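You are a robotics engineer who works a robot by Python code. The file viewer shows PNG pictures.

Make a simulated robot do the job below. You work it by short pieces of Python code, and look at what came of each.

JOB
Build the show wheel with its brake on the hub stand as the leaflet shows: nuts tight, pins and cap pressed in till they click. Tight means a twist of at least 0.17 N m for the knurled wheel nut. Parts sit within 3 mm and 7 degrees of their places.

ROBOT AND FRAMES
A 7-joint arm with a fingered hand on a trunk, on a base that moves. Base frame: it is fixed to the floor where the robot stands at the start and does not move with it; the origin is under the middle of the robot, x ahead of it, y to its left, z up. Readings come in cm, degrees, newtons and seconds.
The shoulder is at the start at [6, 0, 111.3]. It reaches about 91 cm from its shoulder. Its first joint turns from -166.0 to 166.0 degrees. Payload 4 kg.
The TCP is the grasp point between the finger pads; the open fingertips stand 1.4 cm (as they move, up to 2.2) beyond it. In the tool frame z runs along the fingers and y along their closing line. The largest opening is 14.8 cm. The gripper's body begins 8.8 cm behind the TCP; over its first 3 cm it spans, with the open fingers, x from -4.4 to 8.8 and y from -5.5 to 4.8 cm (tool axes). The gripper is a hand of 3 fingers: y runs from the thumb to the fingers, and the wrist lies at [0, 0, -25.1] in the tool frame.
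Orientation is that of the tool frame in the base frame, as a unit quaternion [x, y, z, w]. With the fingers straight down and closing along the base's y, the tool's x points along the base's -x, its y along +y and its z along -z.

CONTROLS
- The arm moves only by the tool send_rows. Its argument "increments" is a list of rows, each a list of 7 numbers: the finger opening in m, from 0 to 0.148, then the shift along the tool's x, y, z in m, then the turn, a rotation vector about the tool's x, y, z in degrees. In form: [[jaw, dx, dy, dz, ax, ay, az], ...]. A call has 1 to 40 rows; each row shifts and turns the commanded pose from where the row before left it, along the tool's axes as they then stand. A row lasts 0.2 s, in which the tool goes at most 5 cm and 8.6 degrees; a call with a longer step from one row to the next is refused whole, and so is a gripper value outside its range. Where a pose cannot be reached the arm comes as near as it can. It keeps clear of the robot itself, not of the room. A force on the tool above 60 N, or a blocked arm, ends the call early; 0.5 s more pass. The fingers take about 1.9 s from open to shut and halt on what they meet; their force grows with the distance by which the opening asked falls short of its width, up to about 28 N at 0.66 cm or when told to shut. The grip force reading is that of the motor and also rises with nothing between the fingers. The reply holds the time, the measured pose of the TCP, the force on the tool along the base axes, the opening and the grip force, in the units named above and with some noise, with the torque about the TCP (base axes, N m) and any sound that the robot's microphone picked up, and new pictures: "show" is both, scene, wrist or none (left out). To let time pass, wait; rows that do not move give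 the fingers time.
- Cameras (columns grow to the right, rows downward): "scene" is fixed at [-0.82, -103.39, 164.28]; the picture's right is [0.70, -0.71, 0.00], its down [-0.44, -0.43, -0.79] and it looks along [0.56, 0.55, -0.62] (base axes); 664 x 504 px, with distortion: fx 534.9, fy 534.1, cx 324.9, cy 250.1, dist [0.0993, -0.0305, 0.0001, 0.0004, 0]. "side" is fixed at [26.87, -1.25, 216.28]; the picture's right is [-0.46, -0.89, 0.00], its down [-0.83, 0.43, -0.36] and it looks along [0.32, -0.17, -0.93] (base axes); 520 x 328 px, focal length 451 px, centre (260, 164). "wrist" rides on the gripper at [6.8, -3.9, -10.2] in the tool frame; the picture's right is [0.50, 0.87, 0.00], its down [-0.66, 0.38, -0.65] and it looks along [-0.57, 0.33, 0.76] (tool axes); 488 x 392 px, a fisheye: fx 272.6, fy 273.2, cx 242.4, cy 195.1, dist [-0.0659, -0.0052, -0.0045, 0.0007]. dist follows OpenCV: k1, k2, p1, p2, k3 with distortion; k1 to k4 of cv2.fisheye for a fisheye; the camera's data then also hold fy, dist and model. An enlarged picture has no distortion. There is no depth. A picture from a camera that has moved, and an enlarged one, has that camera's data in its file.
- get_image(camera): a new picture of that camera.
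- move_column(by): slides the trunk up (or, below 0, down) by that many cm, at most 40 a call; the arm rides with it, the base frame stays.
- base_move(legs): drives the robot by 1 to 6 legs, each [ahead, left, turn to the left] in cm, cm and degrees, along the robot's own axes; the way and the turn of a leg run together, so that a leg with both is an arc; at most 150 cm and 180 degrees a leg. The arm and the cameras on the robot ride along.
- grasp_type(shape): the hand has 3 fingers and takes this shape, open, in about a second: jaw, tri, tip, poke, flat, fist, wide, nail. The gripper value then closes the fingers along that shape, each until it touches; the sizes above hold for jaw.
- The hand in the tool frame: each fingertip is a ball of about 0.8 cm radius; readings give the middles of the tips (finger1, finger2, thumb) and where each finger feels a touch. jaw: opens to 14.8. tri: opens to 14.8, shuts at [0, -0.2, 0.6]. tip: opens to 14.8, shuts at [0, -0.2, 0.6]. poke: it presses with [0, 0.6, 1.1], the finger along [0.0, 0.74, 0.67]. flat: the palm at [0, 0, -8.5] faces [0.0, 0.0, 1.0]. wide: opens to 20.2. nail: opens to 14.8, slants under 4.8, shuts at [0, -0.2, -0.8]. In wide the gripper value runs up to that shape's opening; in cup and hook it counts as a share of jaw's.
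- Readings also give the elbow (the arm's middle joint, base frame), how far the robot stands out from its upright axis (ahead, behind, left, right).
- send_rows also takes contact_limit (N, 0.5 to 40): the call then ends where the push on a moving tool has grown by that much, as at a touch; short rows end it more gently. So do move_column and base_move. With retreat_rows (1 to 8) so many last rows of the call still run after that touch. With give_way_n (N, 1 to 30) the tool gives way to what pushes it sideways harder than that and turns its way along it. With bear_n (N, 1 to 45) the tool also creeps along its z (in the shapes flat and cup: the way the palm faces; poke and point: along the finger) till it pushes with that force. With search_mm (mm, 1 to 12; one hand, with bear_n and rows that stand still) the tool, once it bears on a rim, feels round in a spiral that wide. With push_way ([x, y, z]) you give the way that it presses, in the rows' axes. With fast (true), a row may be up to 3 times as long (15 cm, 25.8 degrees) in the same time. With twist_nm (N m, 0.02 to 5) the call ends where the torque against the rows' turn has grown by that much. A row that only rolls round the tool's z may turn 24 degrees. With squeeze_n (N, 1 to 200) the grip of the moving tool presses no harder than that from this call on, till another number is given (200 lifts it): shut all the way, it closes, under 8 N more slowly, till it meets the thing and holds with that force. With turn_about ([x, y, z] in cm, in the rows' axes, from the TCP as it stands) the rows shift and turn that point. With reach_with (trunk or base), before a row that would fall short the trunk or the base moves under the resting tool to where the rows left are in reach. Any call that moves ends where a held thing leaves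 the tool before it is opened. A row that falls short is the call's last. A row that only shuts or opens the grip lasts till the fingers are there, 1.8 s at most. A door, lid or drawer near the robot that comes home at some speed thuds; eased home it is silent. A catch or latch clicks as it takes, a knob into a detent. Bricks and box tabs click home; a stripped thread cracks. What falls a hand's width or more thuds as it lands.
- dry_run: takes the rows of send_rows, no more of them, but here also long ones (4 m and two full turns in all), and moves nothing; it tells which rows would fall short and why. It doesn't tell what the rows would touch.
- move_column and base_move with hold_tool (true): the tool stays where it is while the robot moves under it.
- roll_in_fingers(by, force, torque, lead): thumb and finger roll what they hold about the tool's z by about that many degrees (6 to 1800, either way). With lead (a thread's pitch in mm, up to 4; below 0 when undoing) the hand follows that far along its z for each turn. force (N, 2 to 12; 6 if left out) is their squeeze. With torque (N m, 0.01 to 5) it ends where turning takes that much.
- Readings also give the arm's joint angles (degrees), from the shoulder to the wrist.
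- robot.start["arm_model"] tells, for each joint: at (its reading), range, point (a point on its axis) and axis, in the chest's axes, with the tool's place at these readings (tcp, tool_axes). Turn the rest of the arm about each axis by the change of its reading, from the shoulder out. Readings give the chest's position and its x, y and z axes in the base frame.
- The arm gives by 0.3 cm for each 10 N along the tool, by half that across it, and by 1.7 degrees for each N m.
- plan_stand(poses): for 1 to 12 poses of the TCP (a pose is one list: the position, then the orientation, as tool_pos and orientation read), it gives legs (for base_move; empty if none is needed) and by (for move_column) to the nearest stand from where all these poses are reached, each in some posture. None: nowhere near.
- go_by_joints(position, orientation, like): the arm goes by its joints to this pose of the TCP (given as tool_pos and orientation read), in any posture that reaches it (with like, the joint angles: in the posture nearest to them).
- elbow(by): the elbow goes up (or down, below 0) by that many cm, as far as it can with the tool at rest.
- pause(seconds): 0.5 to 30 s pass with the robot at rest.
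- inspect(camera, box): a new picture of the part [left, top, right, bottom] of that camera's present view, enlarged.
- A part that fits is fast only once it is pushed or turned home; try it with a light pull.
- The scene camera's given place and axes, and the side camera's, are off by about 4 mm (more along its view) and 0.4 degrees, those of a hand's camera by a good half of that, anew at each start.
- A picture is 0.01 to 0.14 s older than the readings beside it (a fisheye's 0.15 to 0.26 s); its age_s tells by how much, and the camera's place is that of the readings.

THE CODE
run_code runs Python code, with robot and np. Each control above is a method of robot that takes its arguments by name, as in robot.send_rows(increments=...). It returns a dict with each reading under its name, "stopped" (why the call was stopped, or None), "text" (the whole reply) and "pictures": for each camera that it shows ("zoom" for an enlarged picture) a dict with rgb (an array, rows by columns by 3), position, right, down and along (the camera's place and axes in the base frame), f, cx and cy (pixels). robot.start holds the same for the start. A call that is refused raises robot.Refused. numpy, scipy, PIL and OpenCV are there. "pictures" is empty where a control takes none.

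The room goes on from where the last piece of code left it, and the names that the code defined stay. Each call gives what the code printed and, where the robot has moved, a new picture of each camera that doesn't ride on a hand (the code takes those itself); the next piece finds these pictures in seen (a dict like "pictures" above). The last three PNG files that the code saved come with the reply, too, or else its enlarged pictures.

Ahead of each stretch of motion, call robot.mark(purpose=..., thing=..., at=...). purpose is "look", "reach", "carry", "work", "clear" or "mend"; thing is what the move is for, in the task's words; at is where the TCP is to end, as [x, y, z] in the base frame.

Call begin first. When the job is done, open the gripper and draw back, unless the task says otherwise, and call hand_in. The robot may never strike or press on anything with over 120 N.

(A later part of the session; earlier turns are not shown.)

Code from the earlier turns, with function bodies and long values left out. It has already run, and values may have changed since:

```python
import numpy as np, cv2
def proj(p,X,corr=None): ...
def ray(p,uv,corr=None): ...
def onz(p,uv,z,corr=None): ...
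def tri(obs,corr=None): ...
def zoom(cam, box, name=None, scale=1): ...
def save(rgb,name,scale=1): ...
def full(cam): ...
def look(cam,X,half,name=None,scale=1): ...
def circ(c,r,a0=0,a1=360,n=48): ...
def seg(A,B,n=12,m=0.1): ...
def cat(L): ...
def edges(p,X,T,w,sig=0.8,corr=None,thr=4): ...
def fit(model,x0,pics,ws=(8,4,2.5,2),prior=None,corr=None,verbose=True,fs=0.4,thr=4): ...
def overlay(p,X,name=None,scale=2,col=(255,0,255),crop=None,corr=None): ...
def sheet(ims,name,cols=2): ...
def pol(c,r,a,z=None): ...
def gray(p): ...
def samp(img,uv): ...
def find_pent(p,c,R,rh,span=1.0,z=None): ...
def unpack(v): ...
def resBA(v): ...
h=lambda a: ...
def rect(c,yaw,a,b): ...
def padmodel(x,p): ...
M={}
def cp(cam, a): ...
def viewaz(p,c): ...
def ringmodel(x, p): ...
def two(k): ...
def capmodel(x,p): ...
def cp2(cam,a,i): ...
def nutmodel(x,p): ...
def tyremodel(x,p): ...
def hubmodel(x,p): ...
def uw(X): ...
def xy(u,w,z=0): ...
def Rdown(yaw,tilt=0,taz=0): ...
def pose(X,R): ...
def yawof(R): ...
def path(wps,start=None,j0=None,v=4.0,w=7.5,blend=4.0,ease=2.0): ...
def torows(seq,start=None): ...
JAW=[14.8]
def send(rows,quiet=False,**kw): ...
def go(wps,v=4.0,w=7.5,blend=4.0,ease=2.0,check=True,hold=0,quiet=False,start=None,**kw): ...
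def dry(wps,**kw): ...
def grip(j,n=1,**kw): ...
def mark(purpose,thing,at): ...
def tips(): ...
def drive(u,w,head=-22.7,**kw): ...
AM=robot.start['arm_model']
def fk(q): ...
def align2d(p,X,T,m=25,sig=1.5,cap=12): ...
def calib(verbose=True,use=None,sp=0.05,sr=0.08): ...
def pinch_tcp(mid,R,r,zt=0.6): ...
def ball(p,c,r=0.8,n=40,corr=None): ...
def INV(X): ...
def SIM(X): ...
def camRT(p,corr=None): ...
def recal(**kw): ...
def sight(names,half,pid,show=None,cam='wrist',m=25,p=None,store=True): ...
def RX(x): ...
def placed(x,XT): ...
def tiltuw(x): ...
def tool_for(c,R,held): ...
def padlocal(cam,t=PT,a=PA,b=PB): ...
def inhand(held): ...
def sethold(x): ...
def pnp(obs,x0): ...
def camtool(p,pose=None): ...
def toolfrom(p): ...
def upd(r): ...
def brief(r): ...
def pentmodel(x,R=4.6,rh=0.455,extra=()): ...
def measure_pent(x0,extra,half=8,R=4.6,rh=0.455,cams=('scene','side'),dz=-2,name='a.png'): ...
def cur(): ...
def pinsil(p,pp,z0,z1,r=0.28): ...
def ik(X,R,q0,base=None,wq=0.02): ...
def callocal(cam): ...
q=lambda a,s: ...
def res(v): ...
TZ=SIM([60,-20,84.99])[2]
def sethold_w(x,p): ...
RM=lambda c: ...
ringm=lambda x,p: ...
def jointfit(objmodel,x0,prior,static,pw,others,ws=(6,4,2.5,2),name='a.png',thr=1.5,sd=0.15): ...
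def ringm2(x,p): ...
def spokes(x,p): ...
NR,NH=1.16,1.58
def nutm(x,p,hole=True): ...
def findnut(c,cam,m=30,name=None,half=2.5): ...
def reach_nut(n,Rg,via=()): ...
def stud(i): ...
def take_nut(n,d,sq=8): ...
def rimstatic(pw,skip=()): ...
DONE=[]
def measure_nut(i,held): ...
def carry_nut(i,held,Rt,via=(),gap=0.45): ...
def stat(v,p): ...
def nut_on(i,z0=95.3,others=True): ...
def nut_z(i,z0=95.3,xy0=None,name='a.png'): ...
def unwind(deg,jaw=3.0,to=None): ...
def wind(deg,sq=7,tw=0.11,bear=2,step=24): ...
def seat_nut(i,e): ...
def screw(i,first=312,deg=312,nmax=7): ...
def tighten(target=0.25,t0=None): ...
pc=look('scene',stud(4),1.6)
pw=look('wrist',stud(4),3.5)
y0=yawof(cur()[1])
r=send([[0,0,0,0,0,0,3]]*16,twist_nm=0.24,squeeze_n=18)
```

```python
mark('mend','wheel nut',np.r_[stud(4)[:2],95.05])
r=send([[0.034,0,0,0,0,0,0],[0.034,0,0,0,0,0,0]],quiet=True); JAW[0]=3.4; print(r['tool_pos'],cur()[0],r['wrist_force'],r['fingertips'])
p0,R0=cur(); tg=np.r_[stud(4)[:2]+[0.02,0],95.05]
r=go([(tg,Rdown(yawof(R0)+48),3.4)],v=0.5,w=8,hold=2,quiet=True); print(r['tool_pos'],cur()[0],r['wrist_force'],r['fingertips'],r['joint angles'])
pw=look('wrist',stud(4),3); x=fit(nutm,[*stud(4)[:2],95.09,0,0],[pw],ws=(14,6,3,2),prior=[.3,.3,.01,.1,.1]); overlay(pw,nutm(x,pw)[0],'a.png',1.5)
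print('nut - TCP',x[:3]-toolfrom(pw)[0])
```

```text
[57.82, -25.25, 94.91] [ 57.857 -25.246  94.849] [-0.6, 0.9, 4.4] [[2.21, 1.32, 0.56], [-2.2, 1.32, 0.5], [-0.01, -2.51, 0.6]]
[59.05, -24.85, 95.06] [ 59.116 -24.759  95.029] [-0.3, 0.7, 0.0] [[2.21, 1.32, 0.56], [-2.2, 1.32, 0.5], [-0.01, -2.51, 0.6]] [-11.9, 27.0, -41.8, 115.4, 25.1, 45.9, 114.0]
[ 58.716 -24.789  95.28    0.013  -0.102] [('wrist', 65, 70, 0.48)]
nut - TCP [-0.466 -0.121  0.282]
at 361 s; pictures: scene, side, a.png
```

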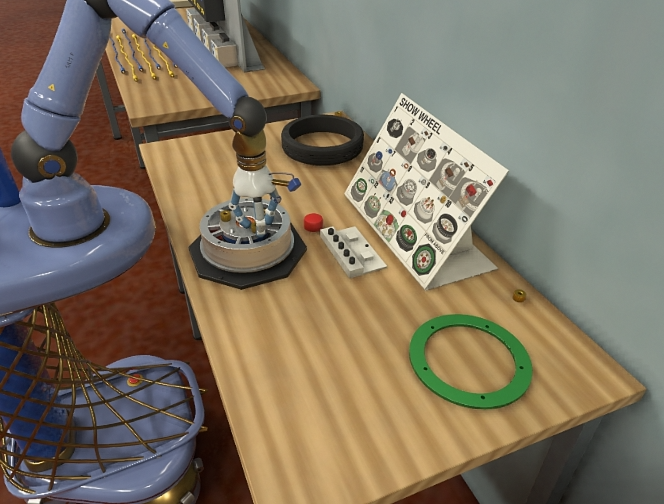

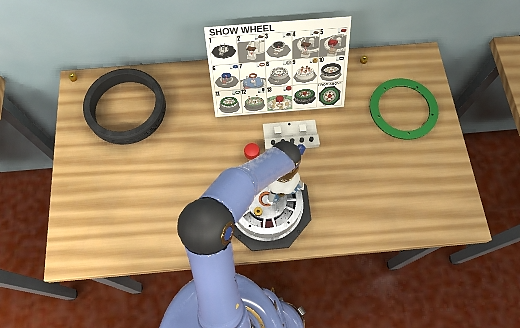

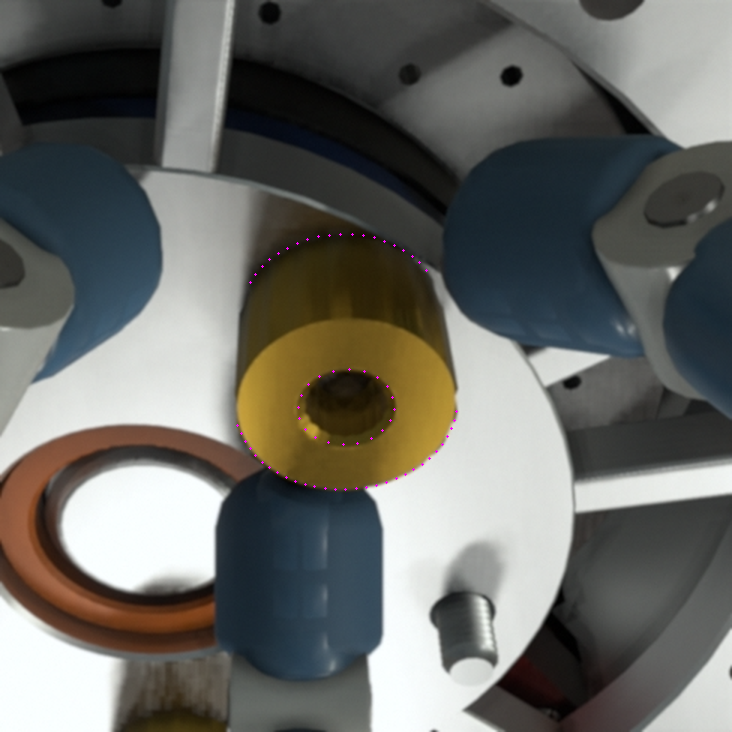

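```python
p0,R0=cur()
r=go([(p0+[-0.49,0.02,0.05],R0,3.4)],v=0.5,hold=1,quiet=True); print(r['tool_pos'],cur()[0])
mark('work','wheel nut',np.r_[stud(4)[:2],95.05])
r=send([[0]*7]*3,squeeze_n=18,quiet=True); JAW[0]=0; print(r['tool_pos'],r['wrist_force'],r['wrist_torque'],r['fingertips'],r['touch'],r['finger_force'])
```

```text
[58.59, -24.72, 94.89] [ 58.711 -24.688  94.963]
[58.68, -24.72, 94.89] [0.4, 0.5, -0.4] [0.01, -0.03, -0.07] [[1.48, 0.94, 0.66], [-1.47, 0.82, 0.48], [-0.02, -1.5, 0.6]] [[1.12, 0.62, 0.66], [-1.04, 0.76, 0.64], [0.11, -1.1, 0.69]] 18.4
at 364 s; pictures: scene, side
```

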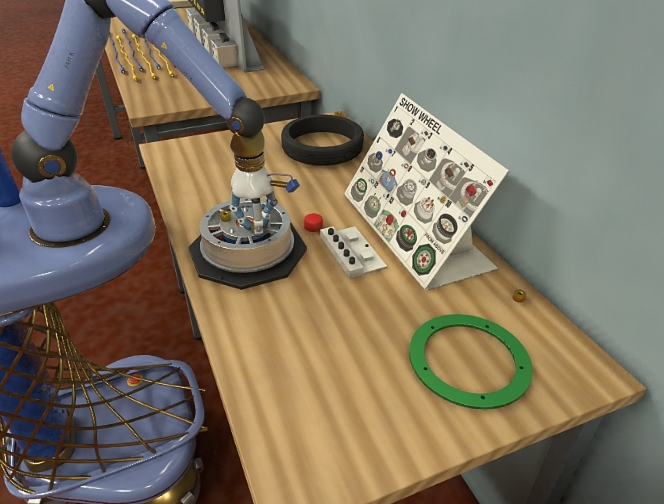

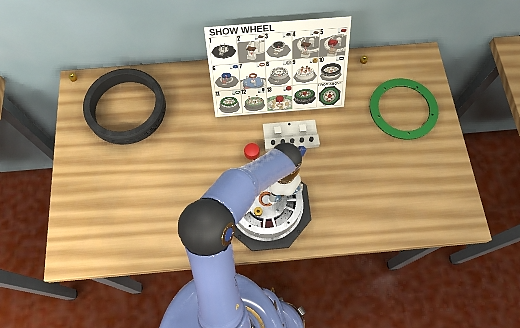

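```python
y0=yawof(cur()[1])
r=send([[0,0,0,0,0,0,2.5]]*10,twist_nm=0.28,squeeze_n=18); print(y0-yawof(cur()[1]))
```

```text
t: 366.7; tool_pos: [58.55, -24.78, 95.02]; wrist_force: [1.3, -1.3, -0.6]; wrist_torque: [0.04, -0.04, 0.17]; gripper_width: 1.68; finger_force: 17.6; fingertips: [[1.57, 0.48, 0.44], [-1.43, 1.09, 0.6], [-0.02, -1.5, 0.6]]; touch: [[0.96, 0.41, 0.51], [-0.94, 0.78, 0.64], [-0.12, -1.03, 0.6]]; joint angles: [-16.1, 28.5, -47.8, 116.4, 29.4, 46.4, 134.4]; joints allow a turn about the tool's z of: [60.0, -360.0]; TCP: [58.58, -24.77, 94.97]; yaw: 64.09; z_axis: [0.011, -0.0125, -0.9999]
24.52777604077818
at 367 s; pictures: scene, side
```

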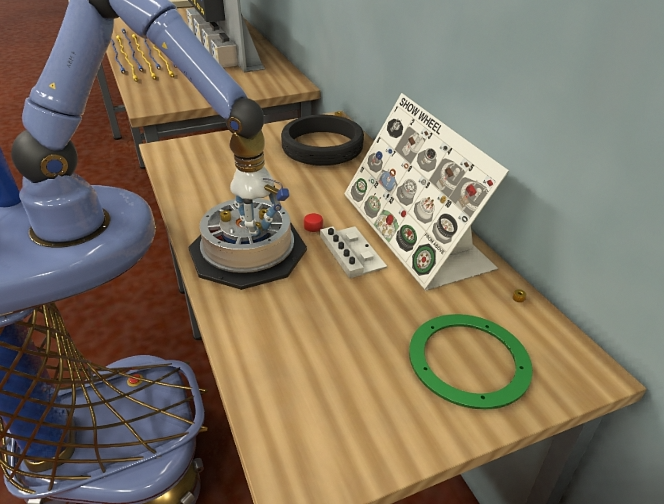

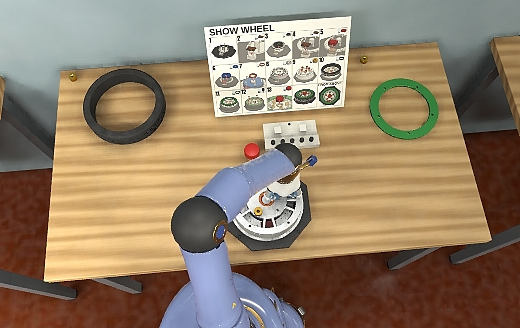

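```python
y0=yawof(cur()[1])
r=send([[0]*7]+[[0,0,0,0,0,0,2.5]]*6,twist_nm=0.085,squeeze_n=24); print(y0-yawof(cur()[1]))
```

```text
stopped: stopped in row 5: the torque grew by the amount asked; the commanded pose is now the measured one; t: 368.2; tool_pos: [58.48, -24.84, 94.95]; wrist_force: [0.7, -4.1, -0.1]; wrist_torque: [0.04, -0.03, 0.26]; gripper_width: 1.73; finger_force: 24.2; fingertips: [[1.42, 0.52, 0.45], [-1.39, 0.98, 0.65], [0.04, -1.38, 0.55]]; touch: [[1.04, 0.37, 0.52], [-1.14, 0.8, 0.6], [-0.05, -1.04, 0.46]]; joint angles: [-17.1, 29.5, -49.4, 116.2, 30.7, 47.1, 140.4]; joints allow a turn about the tool's z of: [60.0, -360.0]; stopped in row 5: the torque grew by the amount asked; the commanded pose is now the measured one; TCP: [58.59, -24.93, 94.89]; yaw: 56.84; z_axis: [0.0083, -0.0101, -0.9999]
7.243215719521231
at 368 s; pictures: scene, side
```

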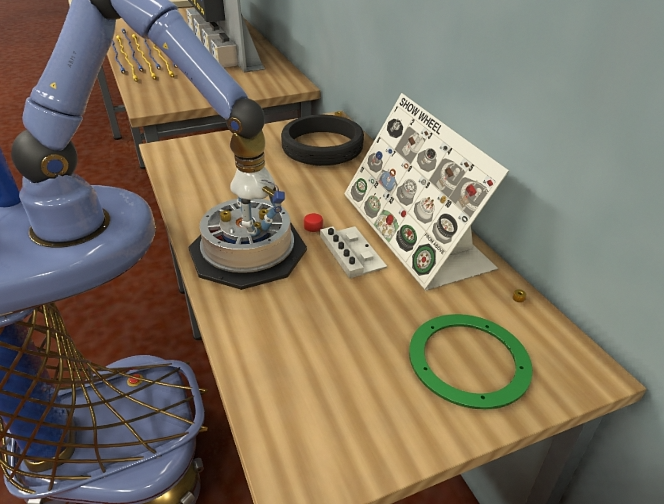

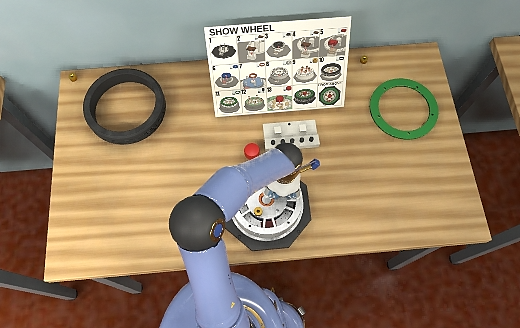

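```python
DONE.append(4)
p1=zoom('scene',[0,90,260,290],'a.png',1.5)
p2=zoom('scene',[0,260,320,504],'b.png',1.5)
p3=zoom('side',[0,200,200,328],'c.png',1.8)
print(AM)
```

```text
{'at': [-40.64, -43.33, -80.26, 95.06, -42.63, 92.92, -128.77], 'range': [[-164.0, 164.0], [-84.0, 118.0], [-147.0, 147.0], [2.0, 147.0], [-164.0, 164.0], [-115.0, 115.0], [-172.0, 172.0]], 'point': [[6.01, 0.0, -16.17], [6.01, 0.01, 0.02], [0.75, -4.51, 7.37], [-8.83, -17.47, 24.93], [-2.43, -25.79, 28.15], [14.69, -39.55, 29.28], [14.69, -39.55, 22.28]], 'axis': [[-0.0001, 0.0, -1.0], [-0.6513, 0.7588, 0.0], [-0.5206, -0.4469, 0.7275], [0.4339, 0.5954, 0.6762], [0.7784, -0.6256, 0.0515], [0.6265, 0.7794, -0.0003], [0.0001, -0.0005, -1.0]], 'slides': [False, False, False, False, False, False, False], 'tcp': [14.69, -39.56, 4.21], 'tool_axes': [[-1.0, 0.0004, -0.0001], [0.0004, 1.0, -0.0005], [0.0001, -0.0005, -1.0]]}
at 368 s; pictures: a.png, b.png, c.png
```

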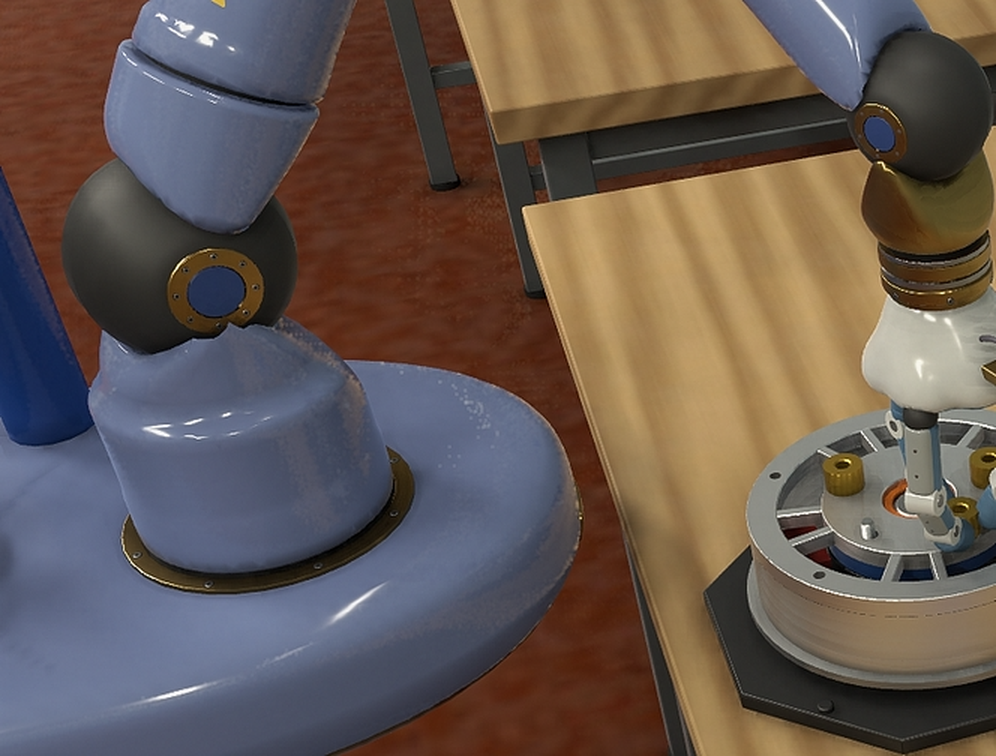

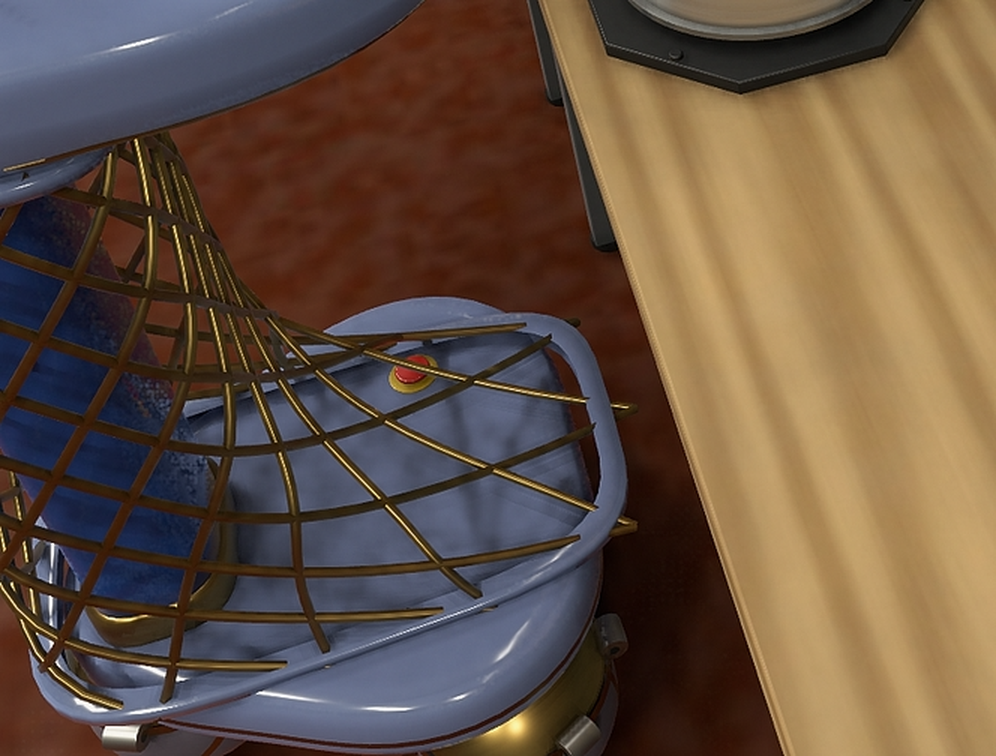

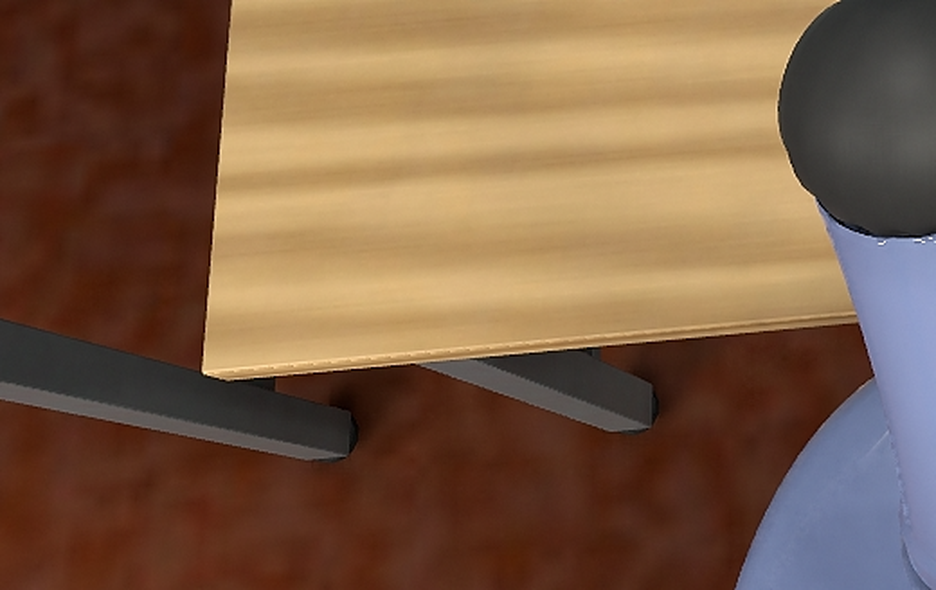

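```python
for nm,px in [('own leg front-right corner',(652,428)),('own leg front-left',(620,432)),('neigh leg',(348,457))]:
    X=onz(p3,np.array(px)/1.8,2.0); print(nm,uw(X).round(1))
for nm,px in [('own leg',(605,250)),('neigh',(555,103))]:
    X=onz(p2,np.array(px)/1.5,0.0); print(nm,uw(X).round(1))
# base features on assumed heights
for nm,px,zs in [('wire tip R',(636,527),(25,30,35,40)),('wire tip mid',(638,408),(25,30,35,40)),('wire tip L',(578,321),(25,30,35,40)),('roller',(612,632),(5,10,15)),('fender R',(600,600),(15,20,25))]:
    print(nm,[(z,(uw(onz(p2,np.array(px)/1.5,z))-[20.25,15.65]).round(1).tolist()) for z in zs])
print(robot.start['text'][:1500])
```

```text
own leg front-right corner [49.7 61.9]
own leg front-left [49.6 65. ]
neigh leg [49.6 91.9]
own leg [51.  62.3]
neigh [50.5 92.9]
wire tip R [(25, [24.1, -12.9]), (30, [24.0, -16.4]), (35, [23.8, -19.9]), (40, [23.6, -23.5])]
wire tip mid [(25, [27.5, 0.4]), (30, [27.2, -3.6]), (35, [26.9, -7.6]), (40, [26.6, -11.6])]
wire tip L [(25, [24.2, 13.9]), (30, [24.0, 9.4]), (35, [23.9, 4.9]), (40, [23.7, 0.4])]
roller [(5, [19.7, -9.9]), (10, [19.7, -13.0]), (15, [19.7, -16.2])]
fender R [(15, [19.4, -12.5]), (20, [19.4, -15.8]), (25, [19.4, -19.1])]
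t: 0.0
tool_pos: [14.67, -39.44, 115.56]
orientation: [-0.001, 1.0, 0.0, 0.0]
wrist_force: [-0.9, -0.2, 0.0]
wrist_torque: [0.0, -0.02, 0.02]
gripper_width: 14.78
finger_force: 0.0
shape: jaw
fingertips: [[7.05, 4.12, 0.55], [-7.11, 4.06, 0.63], [0.07, -8.17, 0.61]]
joint angles: [-40.6, -43.3, -80.3, 95.1, -42.6, 92.9, -128.8]
elbow: [-8.88, -17.54, 136.23]
trunk travel left (down, up): [-54.8, 4.2]
robot x, y, heading: [-0.03, 0.04, 0.1]
stands out: [26.1, 28.5, 31.5, 48.7]
chest position: [-0.01, -0.1, 111.43]
chest axes: [[1.0, 0.0, 0.0001], [0.0, 1.0, 0.0], [-0.0001, 0.0, 1.0]]
at 368 s; pictures: none, as the robot has not moved
```

```python
nE=SIM(M['nutE'][:3]); nE[2]=86.72
c1,_=findnut(nE,'scene',name='b.png'); c2,_=findnut(nE,'side',name='a.png'); print(nE,c1,c2,uw(c1),uw(c2))
nE=(c1+c2)/2
def pinchpose(n,th,az,roll=0,op=3.8,rt=2.15,clear=0.05):
    # thumb on top; the two fingers meet the nut's equator when they have closed to radius rt
    R=Rdown(az+90+roll,th,az); z=R.apply([0,0,1]); a=np.radians(az); t=np.radians(th)
    eu=np.array([np.cos(t)*np.cos(a),np.cos(t)*np.sin(a),np.sin(t)])
    ro=op/2+0.8
    zc=TZ+0.8+clear+0.5*(ro-rt)*np.sin(t)
    ax=np.r_[n[:2],zc]+0.5*rt*eu
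    return ax-0.6*z,R
for bw in (-28,-32,-36):
  for th in (45,48,52):
    for da in (-12,0,12,18):
        P,R=pinchpose(nE,th,-22.7+da)
        print(bw,th,da,ik(P,R,np.array([0,75,0,20,0,45,160.]),base=(21,bw,-22.7))[:2])
print(Rdown(67.3,45,-22.7).as_matrix().round(2))
```

```text
[ 88.958 -73.941] [('scene', 66, 70, 0.33)]
[ 88.973 -73.898] [('side', 70, 70, 0.39)]
[ 89.006 -73.929  86.72 ] [ 88.958 -73.941  86.72 ] [ 88.973 -73.898  86.72 ] [110.601 -33.884] [110.599 -33.839]
-28 45 -12 (array([-10.9,  93.4, -79.8,  27.2,  88.6,  36.7, 172. ]), 0.95)
-28 45 0 (array([  5.3,  89.3,   2. ,  12.7,   4.2,  33. , 171.4]), 0.3)
-28 45 12 (array([  9.4,  89.6,  12.8,  12.6,   9.1,  35.7, 148.6]), 0.97)
-28 45 18 (array([ 11.1,  89.8,  16.3,  12.6,  12. ,  38. , 138.6]), 1.58)
-28 48 -12 (array([-11.7,  93.2, -76.2,  28.3,  85.4,  32.7, 172. ]), 0.25)
-28 48 0 (array([  5.7,  83.1,   2.4,  26.9,   6.4,  22.3, 168.7]), 0.0)
-28 48 12 (array([  9.9,  90.3,  14.3,  12.6,  10.9,  33.4, 145.5]), 0.28)
-28 48 18 (array([ 11.7,  90.5,  18.5,  12.6,  13.4,  36. , 135.3]), 0.95)
-28 52 -12 (array([-10. ,  84.2, -41.1,  36. ,  51.3,  17. , 172. ]), 0.01)
-28 52 0 (array([  6.9,  79.3,   5.4,  37.5,   7. ,  11.7, 165.3]), 0.0)
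-28 52 12 (array([ 14.3,  84.6,  23.1,  28.6,   8.6,  21.3, 139.4]), 0.0)
-28 52 18 (array([ 12.7,  91.7,  22. ,  12.6,  15.7,  33.5, 130. ]), 0.17)
-32 45 -12 (array([-16.5,  93.1, -79.7,  32.2,  89.3,  36. , 172. ]), 1.37)
-32 45 0 (array([ -1. ,  89.3, -23.1,  13.8,  29.5,  33.2, 172. ]), 0.1)
-32 45 12 (array([  5.8,  89.5,  10.3,  12.6,   8.4,  35. , 153.4]), 0.59)
-32 45 18 (array([  7.6,  89.6,  14.6,  12.6,  10.9,  37.1, 143. ]), 1.13)
-32 48 -12 (array([-17.5,  93.5, -78.7,  33.4,  88.8,  32.6, 172. ]), 0.71)
-32 48 0 (array([  0.4,  81.7,  -4.9,  29.9,  11.6,  20.6, 172. ]), 0.0)
-32 48 12 (array([  7.2,  86.7,  13.3,  20. ,   9. ,  28.6, 149.9]), 0.0)
-32 48 18 (array([  8.3,  90.4,  17. ,  12.6,  12.1,  34.9, 139.8]), 0.46)
-32 52 -12 (array([-17.8,  89.6, -62.8,  36.1,  73.8,  22.9, 172. ]), 0.03)
-32 52 0 (array([  1.6,  78.3,  -0.3,  39.3,   8.2,  10.4, 171.2]), 0.0)
-32 52 12 (array([ 11.3,  82.1,  21.5,  33.8,   5.9,  17. , 145.4]), 0.0)
-32 52 18 (array([ 12.2,  86.3,  25.1,  25.1,  10.7,  25.3, 133.3]), 0.0)
-36 45 -12 (array([-21.5,  92.8, -79.1,  36.2,  89.7,  35. , 172. ]), 2.03)
-36 45 0 (array([ -7.8,  90.2, -48.6,  16.3,  55.6,  34.2, 172. ]), 0.14)
-36 45 12 (array([  2.1,  89.4,   8.2,  12.6,   7. ,  34.3, 158.5]), 0.42)
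-36 45 18 (array([  4.1,  89.6,  12.9,  12.6,   9.7,  36.1, 147.6]), 0.87)
-36 48 -12 (array([-22.5,  93.2, -78.5,  37.4,  89.6,  31.7, 172. ]), 1.42)
-36 48 0 (array([ -6.4,  82.4, -18.1,  29.8,  25.5,  21.4, 172. ]), 0.0)
-36 48 12 (array([  3.8,  84.5,  11.3,  24.6,   7.4,  25.2, 155.1]), 0.0)
-36 48 18 (array([  4.6,  90.3,  14.9,  12.6,  11. ,  33.8, 144.6]), 0.18)
-36 52 -12 (array([-23.9,  93.7, -77.2,  39.1,  89.1,  26.8, 172. ]), 0.68)
-36 52 0 (array([ -5. ,  78.6,  -9.4,  39.3,  17.5,  10.7, 172. ]), 0.0)
-36 52 12 (array([  7.1,  80.8,  17.9,  35.9,   5. ,  14.6, 151.5]), 0.0)
-36 52 18 (array([  9.5,  84.1,  24.5,  29.9,   7.7,  21. , 138.6]), 0.0)
[[-0.39 -0.65  0.65]
 [-0.92  0.27 -0.27]
 [ 0.   -0.71 -0.71]]
at 368 s; pictures: b.png, a.png
```

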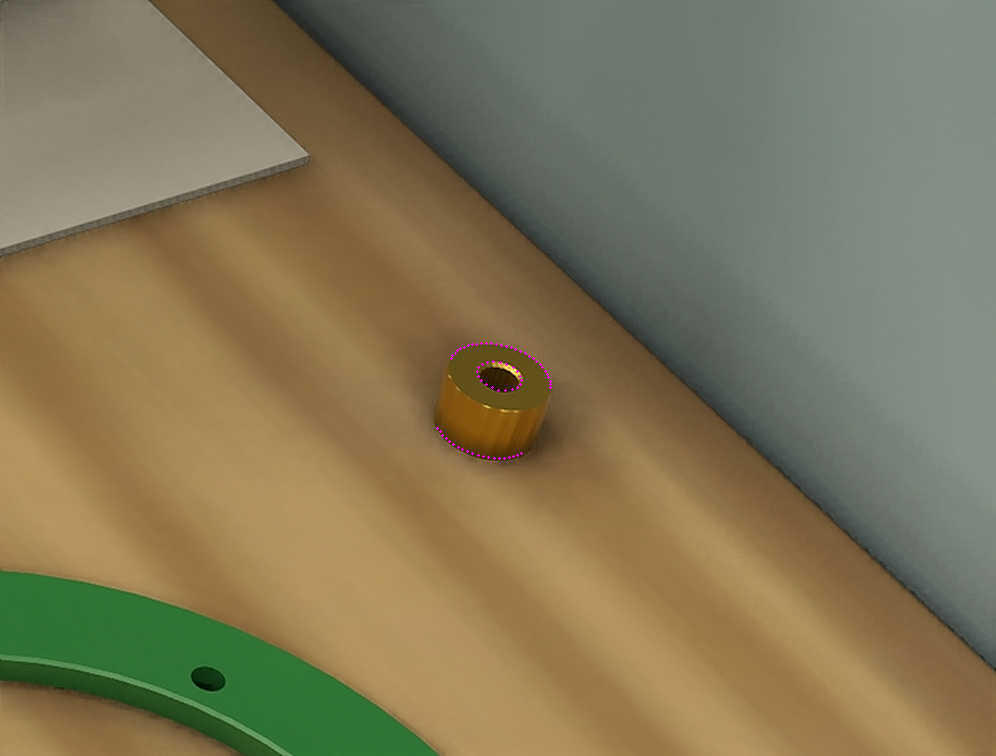

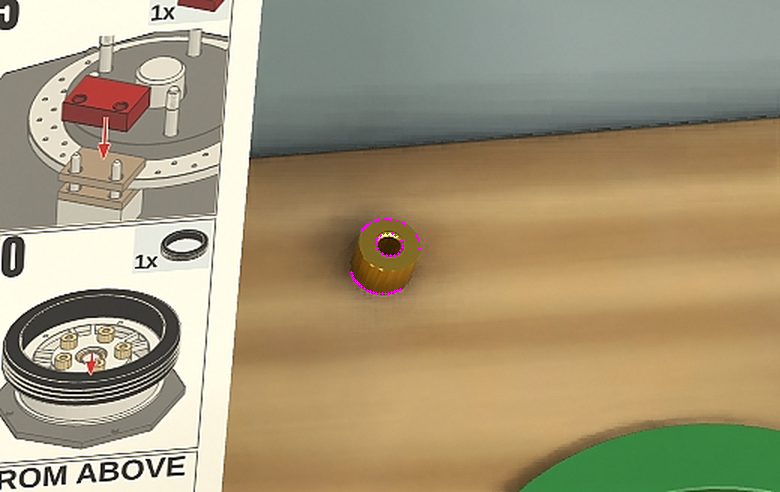

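```python
azE=-22.7+9
PE,RE=pinchpose(nE,50,azE); print(PE,uw(PE),ik(PE,RE,np.array([0,75,0,20,0,45,160.]),base=(20.8,-35,-22.7)))
p0,R0=cur()
mark('clear','wheel nut',p0+[0,0,5])
r=grip(3.3,1,quiet=True)
tg=xy(66,9,103)
r=go([(p0+[0,0,4.5],None,3.3),(tg,Rdown(azE+90,20,azE),3.8)],v=3.5,quiet=True); print(r['joint angles'],r['stopped'])
mark('reach','wheel nut',PE)
r=drive(20.8,-35); print(r['text'])
```

```text
[ 89.19  -73.974  87.412] [110.828 -33.825] (array([  4.5,  81.9,  10.8,  31.1,   6.5,  18.6, 158. ]), 0.0, array([ 41.6, -57.5, 112.6]))
[-34.9, 4.0, -50.7, 127.9, 21.0, 32.7, 139.7] None
t: 375.0; tool_pos: [45.71, -64.24, 102.98]; wrist_force: [-0.3, -0.3, 0.7]; wrist_torque: [-0.01, 0.04, 0.0]; gripper_width: 3.66; finger_force: 0.1; fingertips: [[2.34, 1.29, 0.62], [-2.25, 1.32, 0.6], [-0.02, -2.67, 0.65]]; joint angles: [-34.9, 4.0, -50.7, 127.8, 21.0, 32.9, 139.6]; TCP: [45.75, -64.32, 102.99]; yaw: 76.82; z_axis: [0.3341, -0.0787, -0.9393]
base u,w [ 21.19 -35.26] chest [5.97, -40.99, 111.35]
t: 375.0
tool_pos: [45.71, -64.24, 102.98]
orientation: [-0.612, 0.771, -0.137, 0.108]
wrist_force: [-0.3, -0.3, 0.7]
wrist_torque: [-0.01, 0.04, 0.0]
gripper_width: 3.66
finger_force: 0.1
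shape: tip
fingertips: [[2.34, 1.29, 0.62], [-2.25, 1.32, 0.6], [-0.02, -2.67, 0.65]]
joint angles: [-34.9, 4.0, -50.7, 127.8, 21.0, 32.9, 139.6]
elbow: [16.72, -44.89, 144.56]
trunk travel left (down, up): [-54.8, 4.2]
robot x, y, heading: [5.94, -40.71, -22.3]
stands out: [50.9, 32.6, 31.5, 31.7]
chest position: [5.97, -40.99, 111.35]
chest axes: [[0.9257, -0.3782, -0.0001], [0.3782, 0.9257, 0.0002], [0.0, -0.0002, 1.0]]
at 375 s; pictures: scene, side
```

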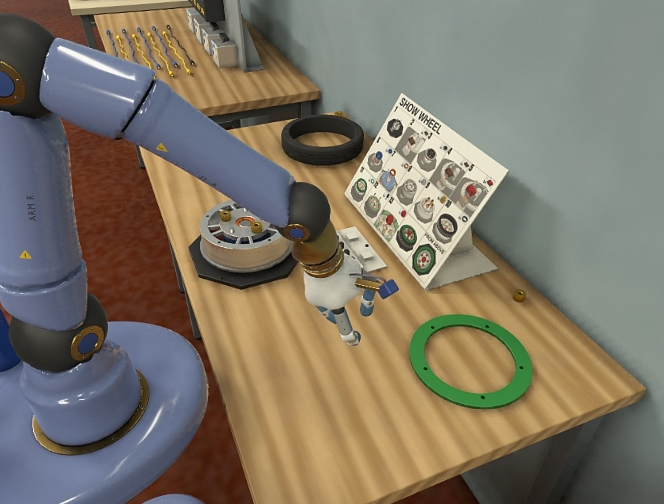

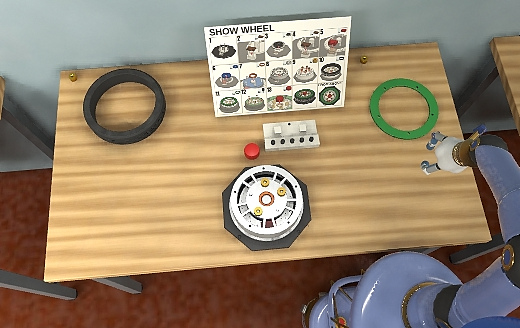

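```python
zE=RE.apply([0,0,1]); pre=PE-2.6*zE+[0,0,0.8]
r=go([(pre-9*zE-[0,0,1.5],RE,3.8),(pre,RE,3.8)],v=3.5,hold=3); 
x,pw=findnut(nE,'wrist',name='a.png',half=4); print('nut seen - model',(x-nE).round(2),'tool',(toolfrom(pw)[0]-pre).round(2))
pc=look('scene',nE+[-2,0,2],3,'b.png',1.3)
```

```text
t: 378.6; tool_pos: [87.14, -73.56, 89.71]; wrist_force: [0.1, -0.1, 0.2]; mean force: [-0.1, -0.17, 0.11]; wrist_torque: [0.0, -0.02, -0.02]; gripper_width: 3.7; finger_force: 0.0; fingertips: [[2.34, 1.29, 0.62], [-2.25, 1.32, 0.6], [-0.02, -2.67, 0.65]]; joint angles: [-7.5, 72.0, -23.4, 50.5, 76.2, 21.1, 116.9]; joints allow a turn about the tool's z of: [50.0, -360.0]; TCP: [87.17, -73.58, 89.75]; yaw: 76.41; z_axis: [0.7419, -0.181, -0.6456]
[ 88.912 -73.875] [('wrist', 54, 70, 0.34)]
nut seen - model [-0.05  0.04  0.  ] tool [-0.05 -0.1  -0.08]
at 379 s; pictures: scene, side, a.png, b.png
```

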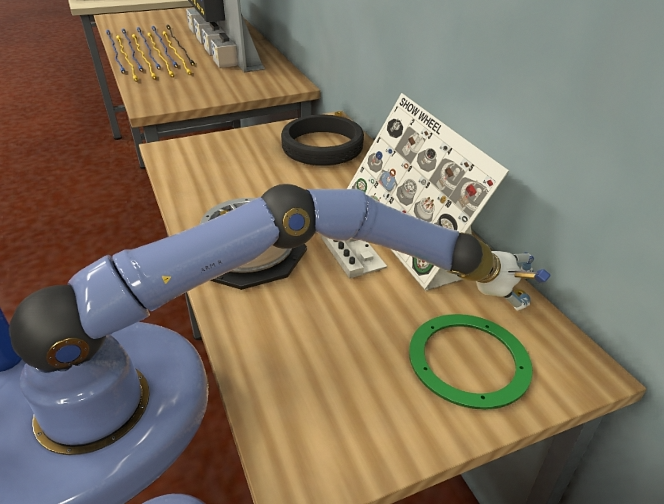

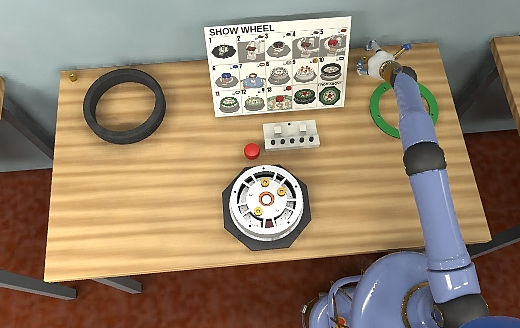

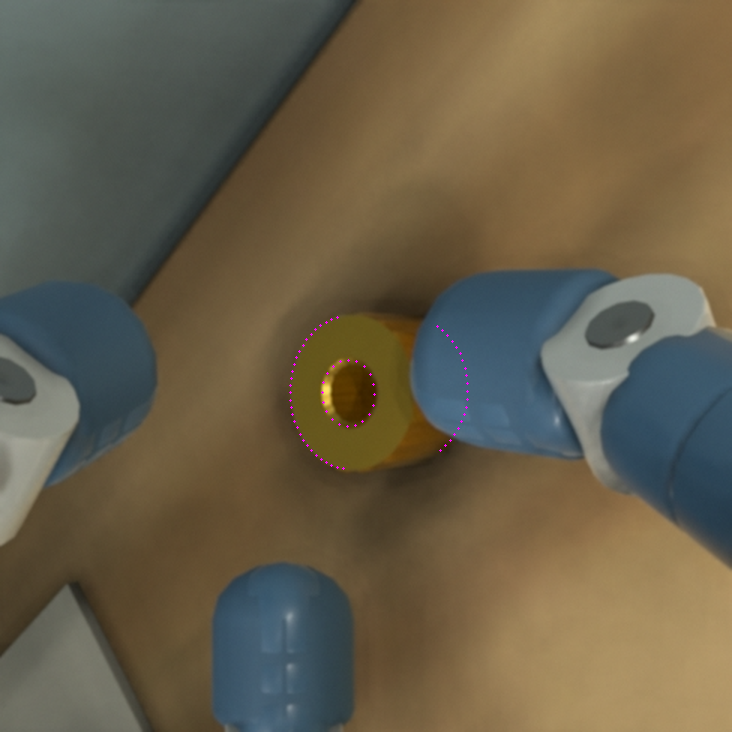

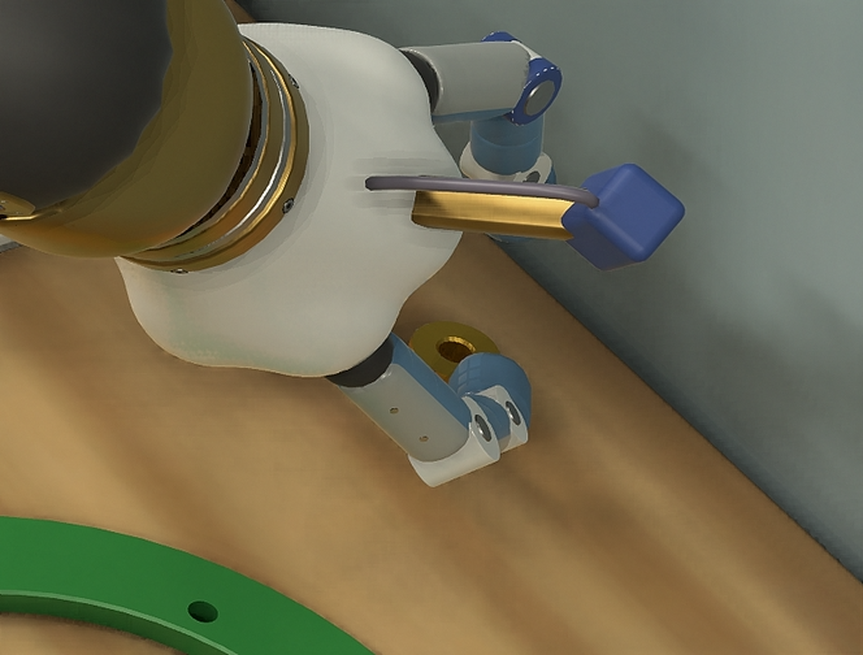

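```python
r=go([(PE+[0,0,0.9]-0.8*np.r_[zE[:2],0],RE),(PE+[-0.03,0.02,0.15],RE)],v=0.6,blend=0.6,contact_limit=4); 
dn=cur()[1].inv().apply([0,0,-1])
if not r['stopped']: r=send([[0.038,0,0,0,0,0,0]]*3,bear_n=1.5,push_way=dn.round(4).tolist())
print(PE, np.round(tips(),2))
x,pw=findnut(nE,'wrist',name='a.png',half=4); print('nut seen - model',(x-nE).round(2),'tool',(toolfrom(pw)[0]-PE).round(2))
pc=look('scene',nE+[-2,0,2],3,'b.png',1.3); ps=look('side',nE+[-1,0,1],3,'c.png',1.6)
```

```text
t: 380.6; tool_pos: [89.13, -73.84, 87.61]; wrist_force: [-0.5, -0.3, 0.3]; wrist_torque: [0.04, -0.04, -0.03]; gripper_width: 3.7; finger_force: 0.0; fingertips: [[2.34, 1.29, 0.62], [-2.25, 1.32, 0.6], [-0.02, -2.67, 0.65]]; joint angles: [-6.9, 80.9, -28.8, 36.7, 71.8, 23.7, 128.7]; joints allow a turn about the tool's z of: [40.0, -360.0]; TCP: [89.28, -73.9, 87.59]; yaw: 76.32; z_axis: [0.7478, -0.1801, -0.639]
t: 381.5; tool_pos: [89.3, -73.85, 87.56]; wrist_force: [0.7, 0.0, -0.4]; mean force: [0.11, 0.15, 0.15]; wrist_torque: [-0.02, 0.0, 0.01]; gripper_width: 3.7; finger_force: 0.0; fingertips: [[2.34, 1.29, 0.62], [-2.25, 1.32, 0.6], [-0.02, -2.67, 0.65]]; joint angles: [-6.8, 81.2, -28.7, 36.4, 71.8, 23.7, 128.8]; joints allow a turn about the tool's z of: [40.0, -360.0]; TCP: [89.3, -73.89, 87.53]; yaw: 76.31; z_axis: [0.7477, -0.1806, -0.639]
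[ 89.19  -73.974  87.412] [[ 88.41 -76.09  86.14]
 [ 89.46 -71.62  86.14]
 [ 91.45 -74.4   89.17]]
[ 88.762 -73.94 ] [('wrist', 65, 70, 0.28)]
nut seen - model [-0.2  -0.02  0.  ] tool [0.12 0.04 0.09]
at 382 s; pictures: scene, side, a.png, b.png, c.png
```

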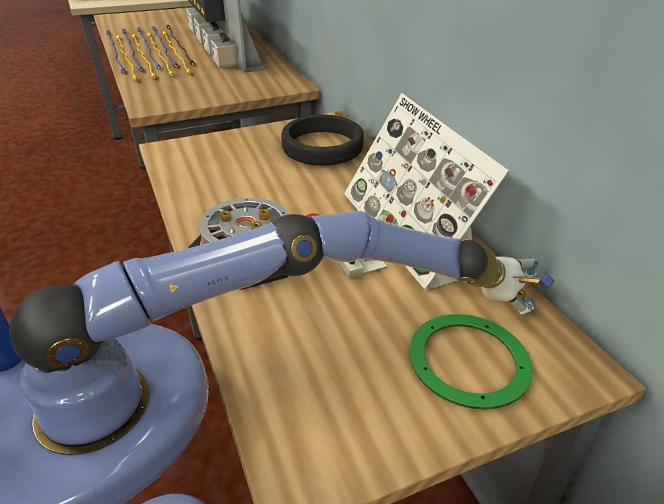

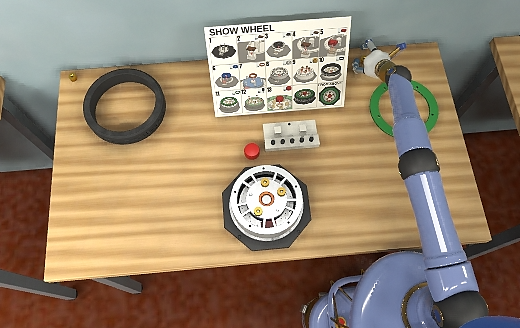

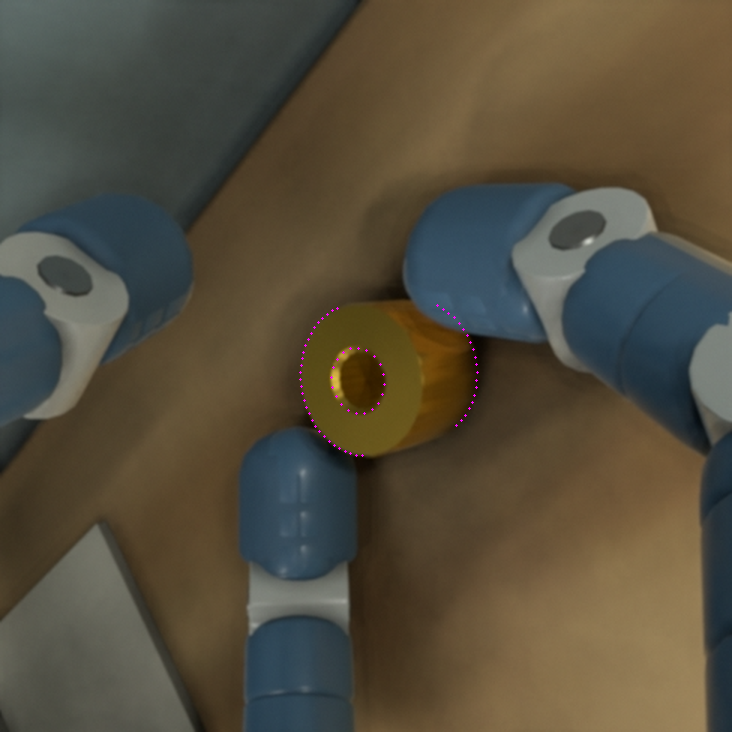

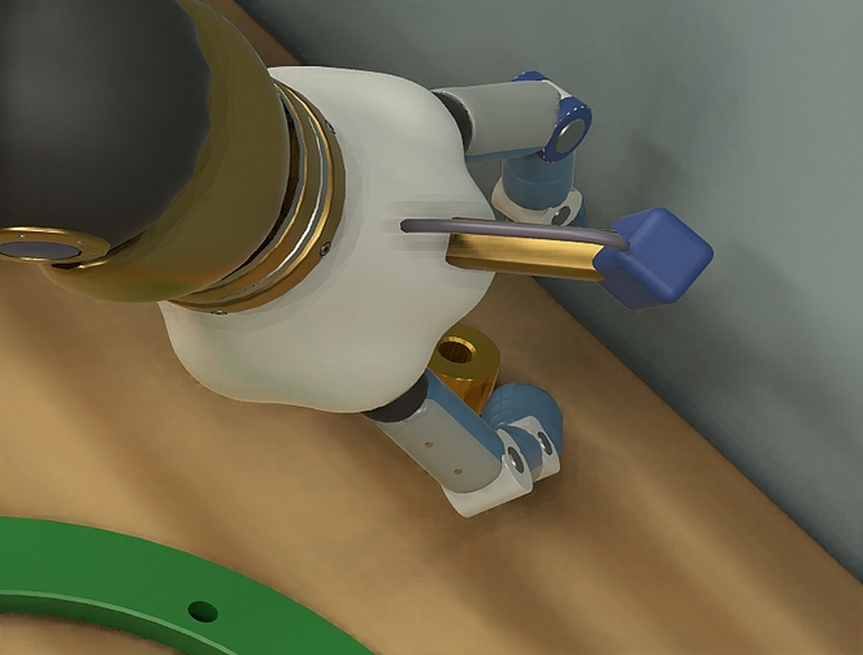

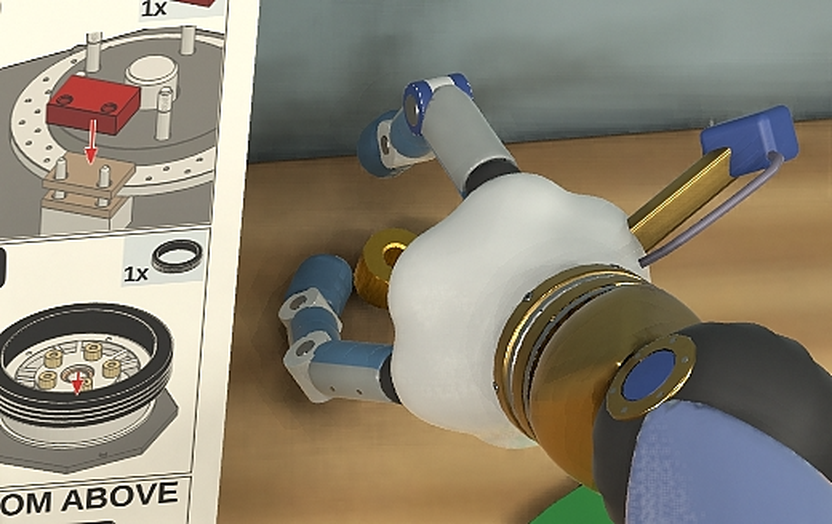

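```python
p0,R0=cur()
r=go([(p0+[-0.2,-0.02,-0.2],R0)],v=0.4,quiet=True)
r=grip(1.9,3,squeeze_n=8)
print(np.round(tips(),2))
x,pw=findnut(nE,'wrist',name='a.png',half=4); print('nut seen - model',(x-nE).round(2),'tool',(toolfrom(pw)[0]-PE).round(2))
pc=look('scene',nE+[-2,0,2],3,'b.png',1.3)
```

```text
t: 387.8; tool_pos: [88.93, -74.05, 87.33]; wrist_force: [0.0, -0.4, -1.0]; mean force: [0.06, 0.01, -0.49]; wrist_torque: [-0.01, 0.0, 0.0]; gripper_width: 2.45; finger_force: 8.2; fingertips: [[1.62, 0.59, 0.47], [-1.76, 0.58, 0.5], [0.02, -1.36, 0.23]]; touch: [[1.08, 0.55, 0.44], [-1.21, 0.53, 0.59], None]; joint angles: [-6.7, 80.5, -27.6, 37.9, 72.5, 23.1, 126.8]; joints allow a turn about the tool's z of: [40.0, -360.0]; TCP: [88.99, -73.98, 87.41]; yaw: 76.15; z_axis: [0.7479, -0.1815, -0.6385]
[[ 88.59 -75.55  86.65]
 [ 89.42 -72.27  86.65]
 [ 90.   -74.25  88.31]]
[ 89.314 -73.476] [('wrist', 51, 70, 0.94)]
nut seen - model [0.35 0.44 0.  ] tool [-0.14  0.06  0.07]
at 388 s; pictures: scene, side, a.png, b.png
```

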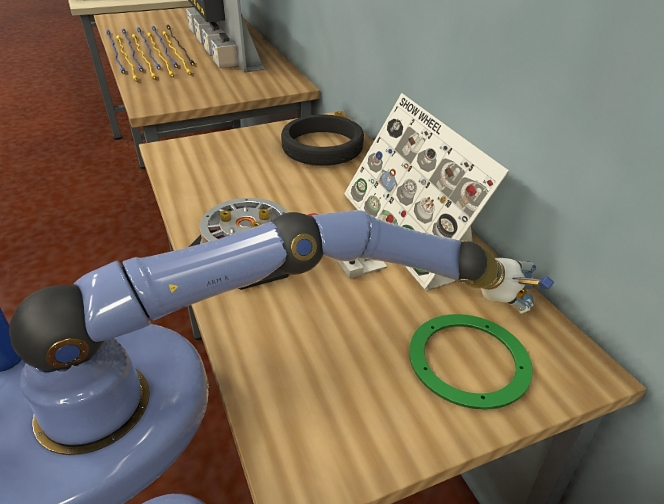

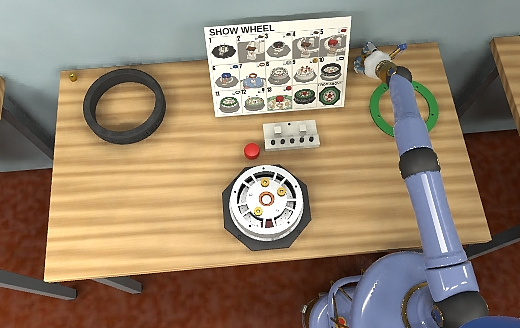

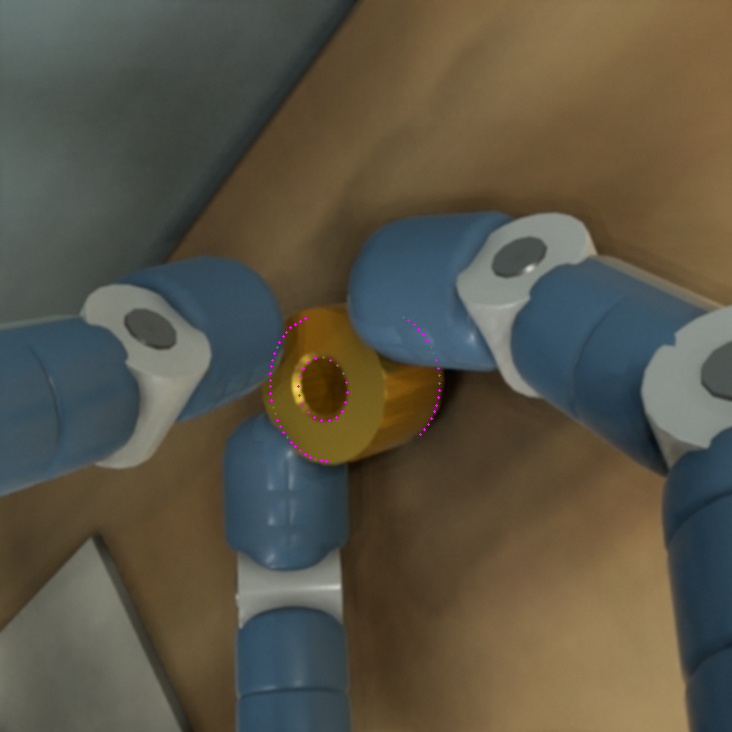

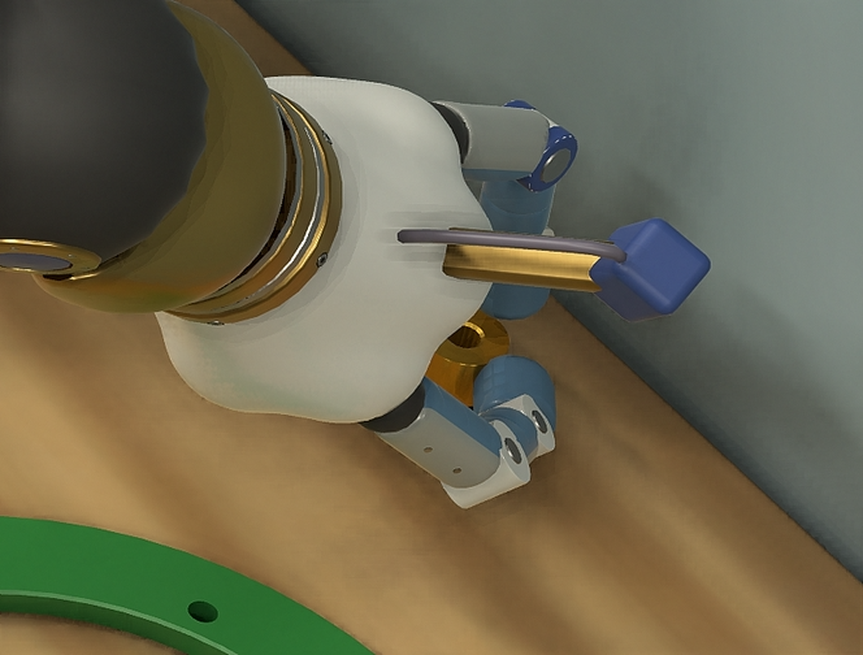

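```python
def nutm2(x,p,hole=True):
    # generic view: full top circle, chamfer circle, near half of the bottom circle, side outlines
    a=viewaz(p,x); L=[circ([0,0,-0.02],NR,n=48),circ([0,0,-NH+0.03],NR,a-80,a+80,n=24),circ([0,0,0],0.52,n=24),
      seg(pol([0,0,-0.15],NR,a+88),pol([0,0,-NH+0.15],NR,a+88),8),seg(pol([0,0,-0.15],NR,a-88),pol([0,0,-NH+0.15],NR,a-88),8)]
    return placed([x[0],x[1],x[2],0,*(x[3:5] if len(x)>3 else (0,0))],cat(L))
import inspect as _i
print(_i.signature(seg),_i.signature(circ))
pw=look('wrist',nE+[0,0,0.3],2.5); pc=look('scene',nE,1.5)
x=fit(nutm2,[89.0,-73.92,87.17,0,0],[pw,pc],ws=(10,6,4,2.5),prior=[.2,.2,.3,6,6],thr=2)
sheet([overlay(pw,nutm2(x,pw)[0],scale=1.9),overlay(pc,nutm2(x,pc)[0],scale=1.45)],'a.png',2)
print(tips().mean(0),cur()[0])
```

```text
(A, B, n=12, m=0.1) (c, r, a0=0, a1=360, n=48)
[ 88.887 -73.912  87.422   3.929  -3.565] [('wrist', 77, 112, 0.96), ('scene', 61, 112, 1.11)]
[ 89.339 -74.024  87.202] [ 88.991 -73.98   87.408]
at 388 s; pictures: a.png
```

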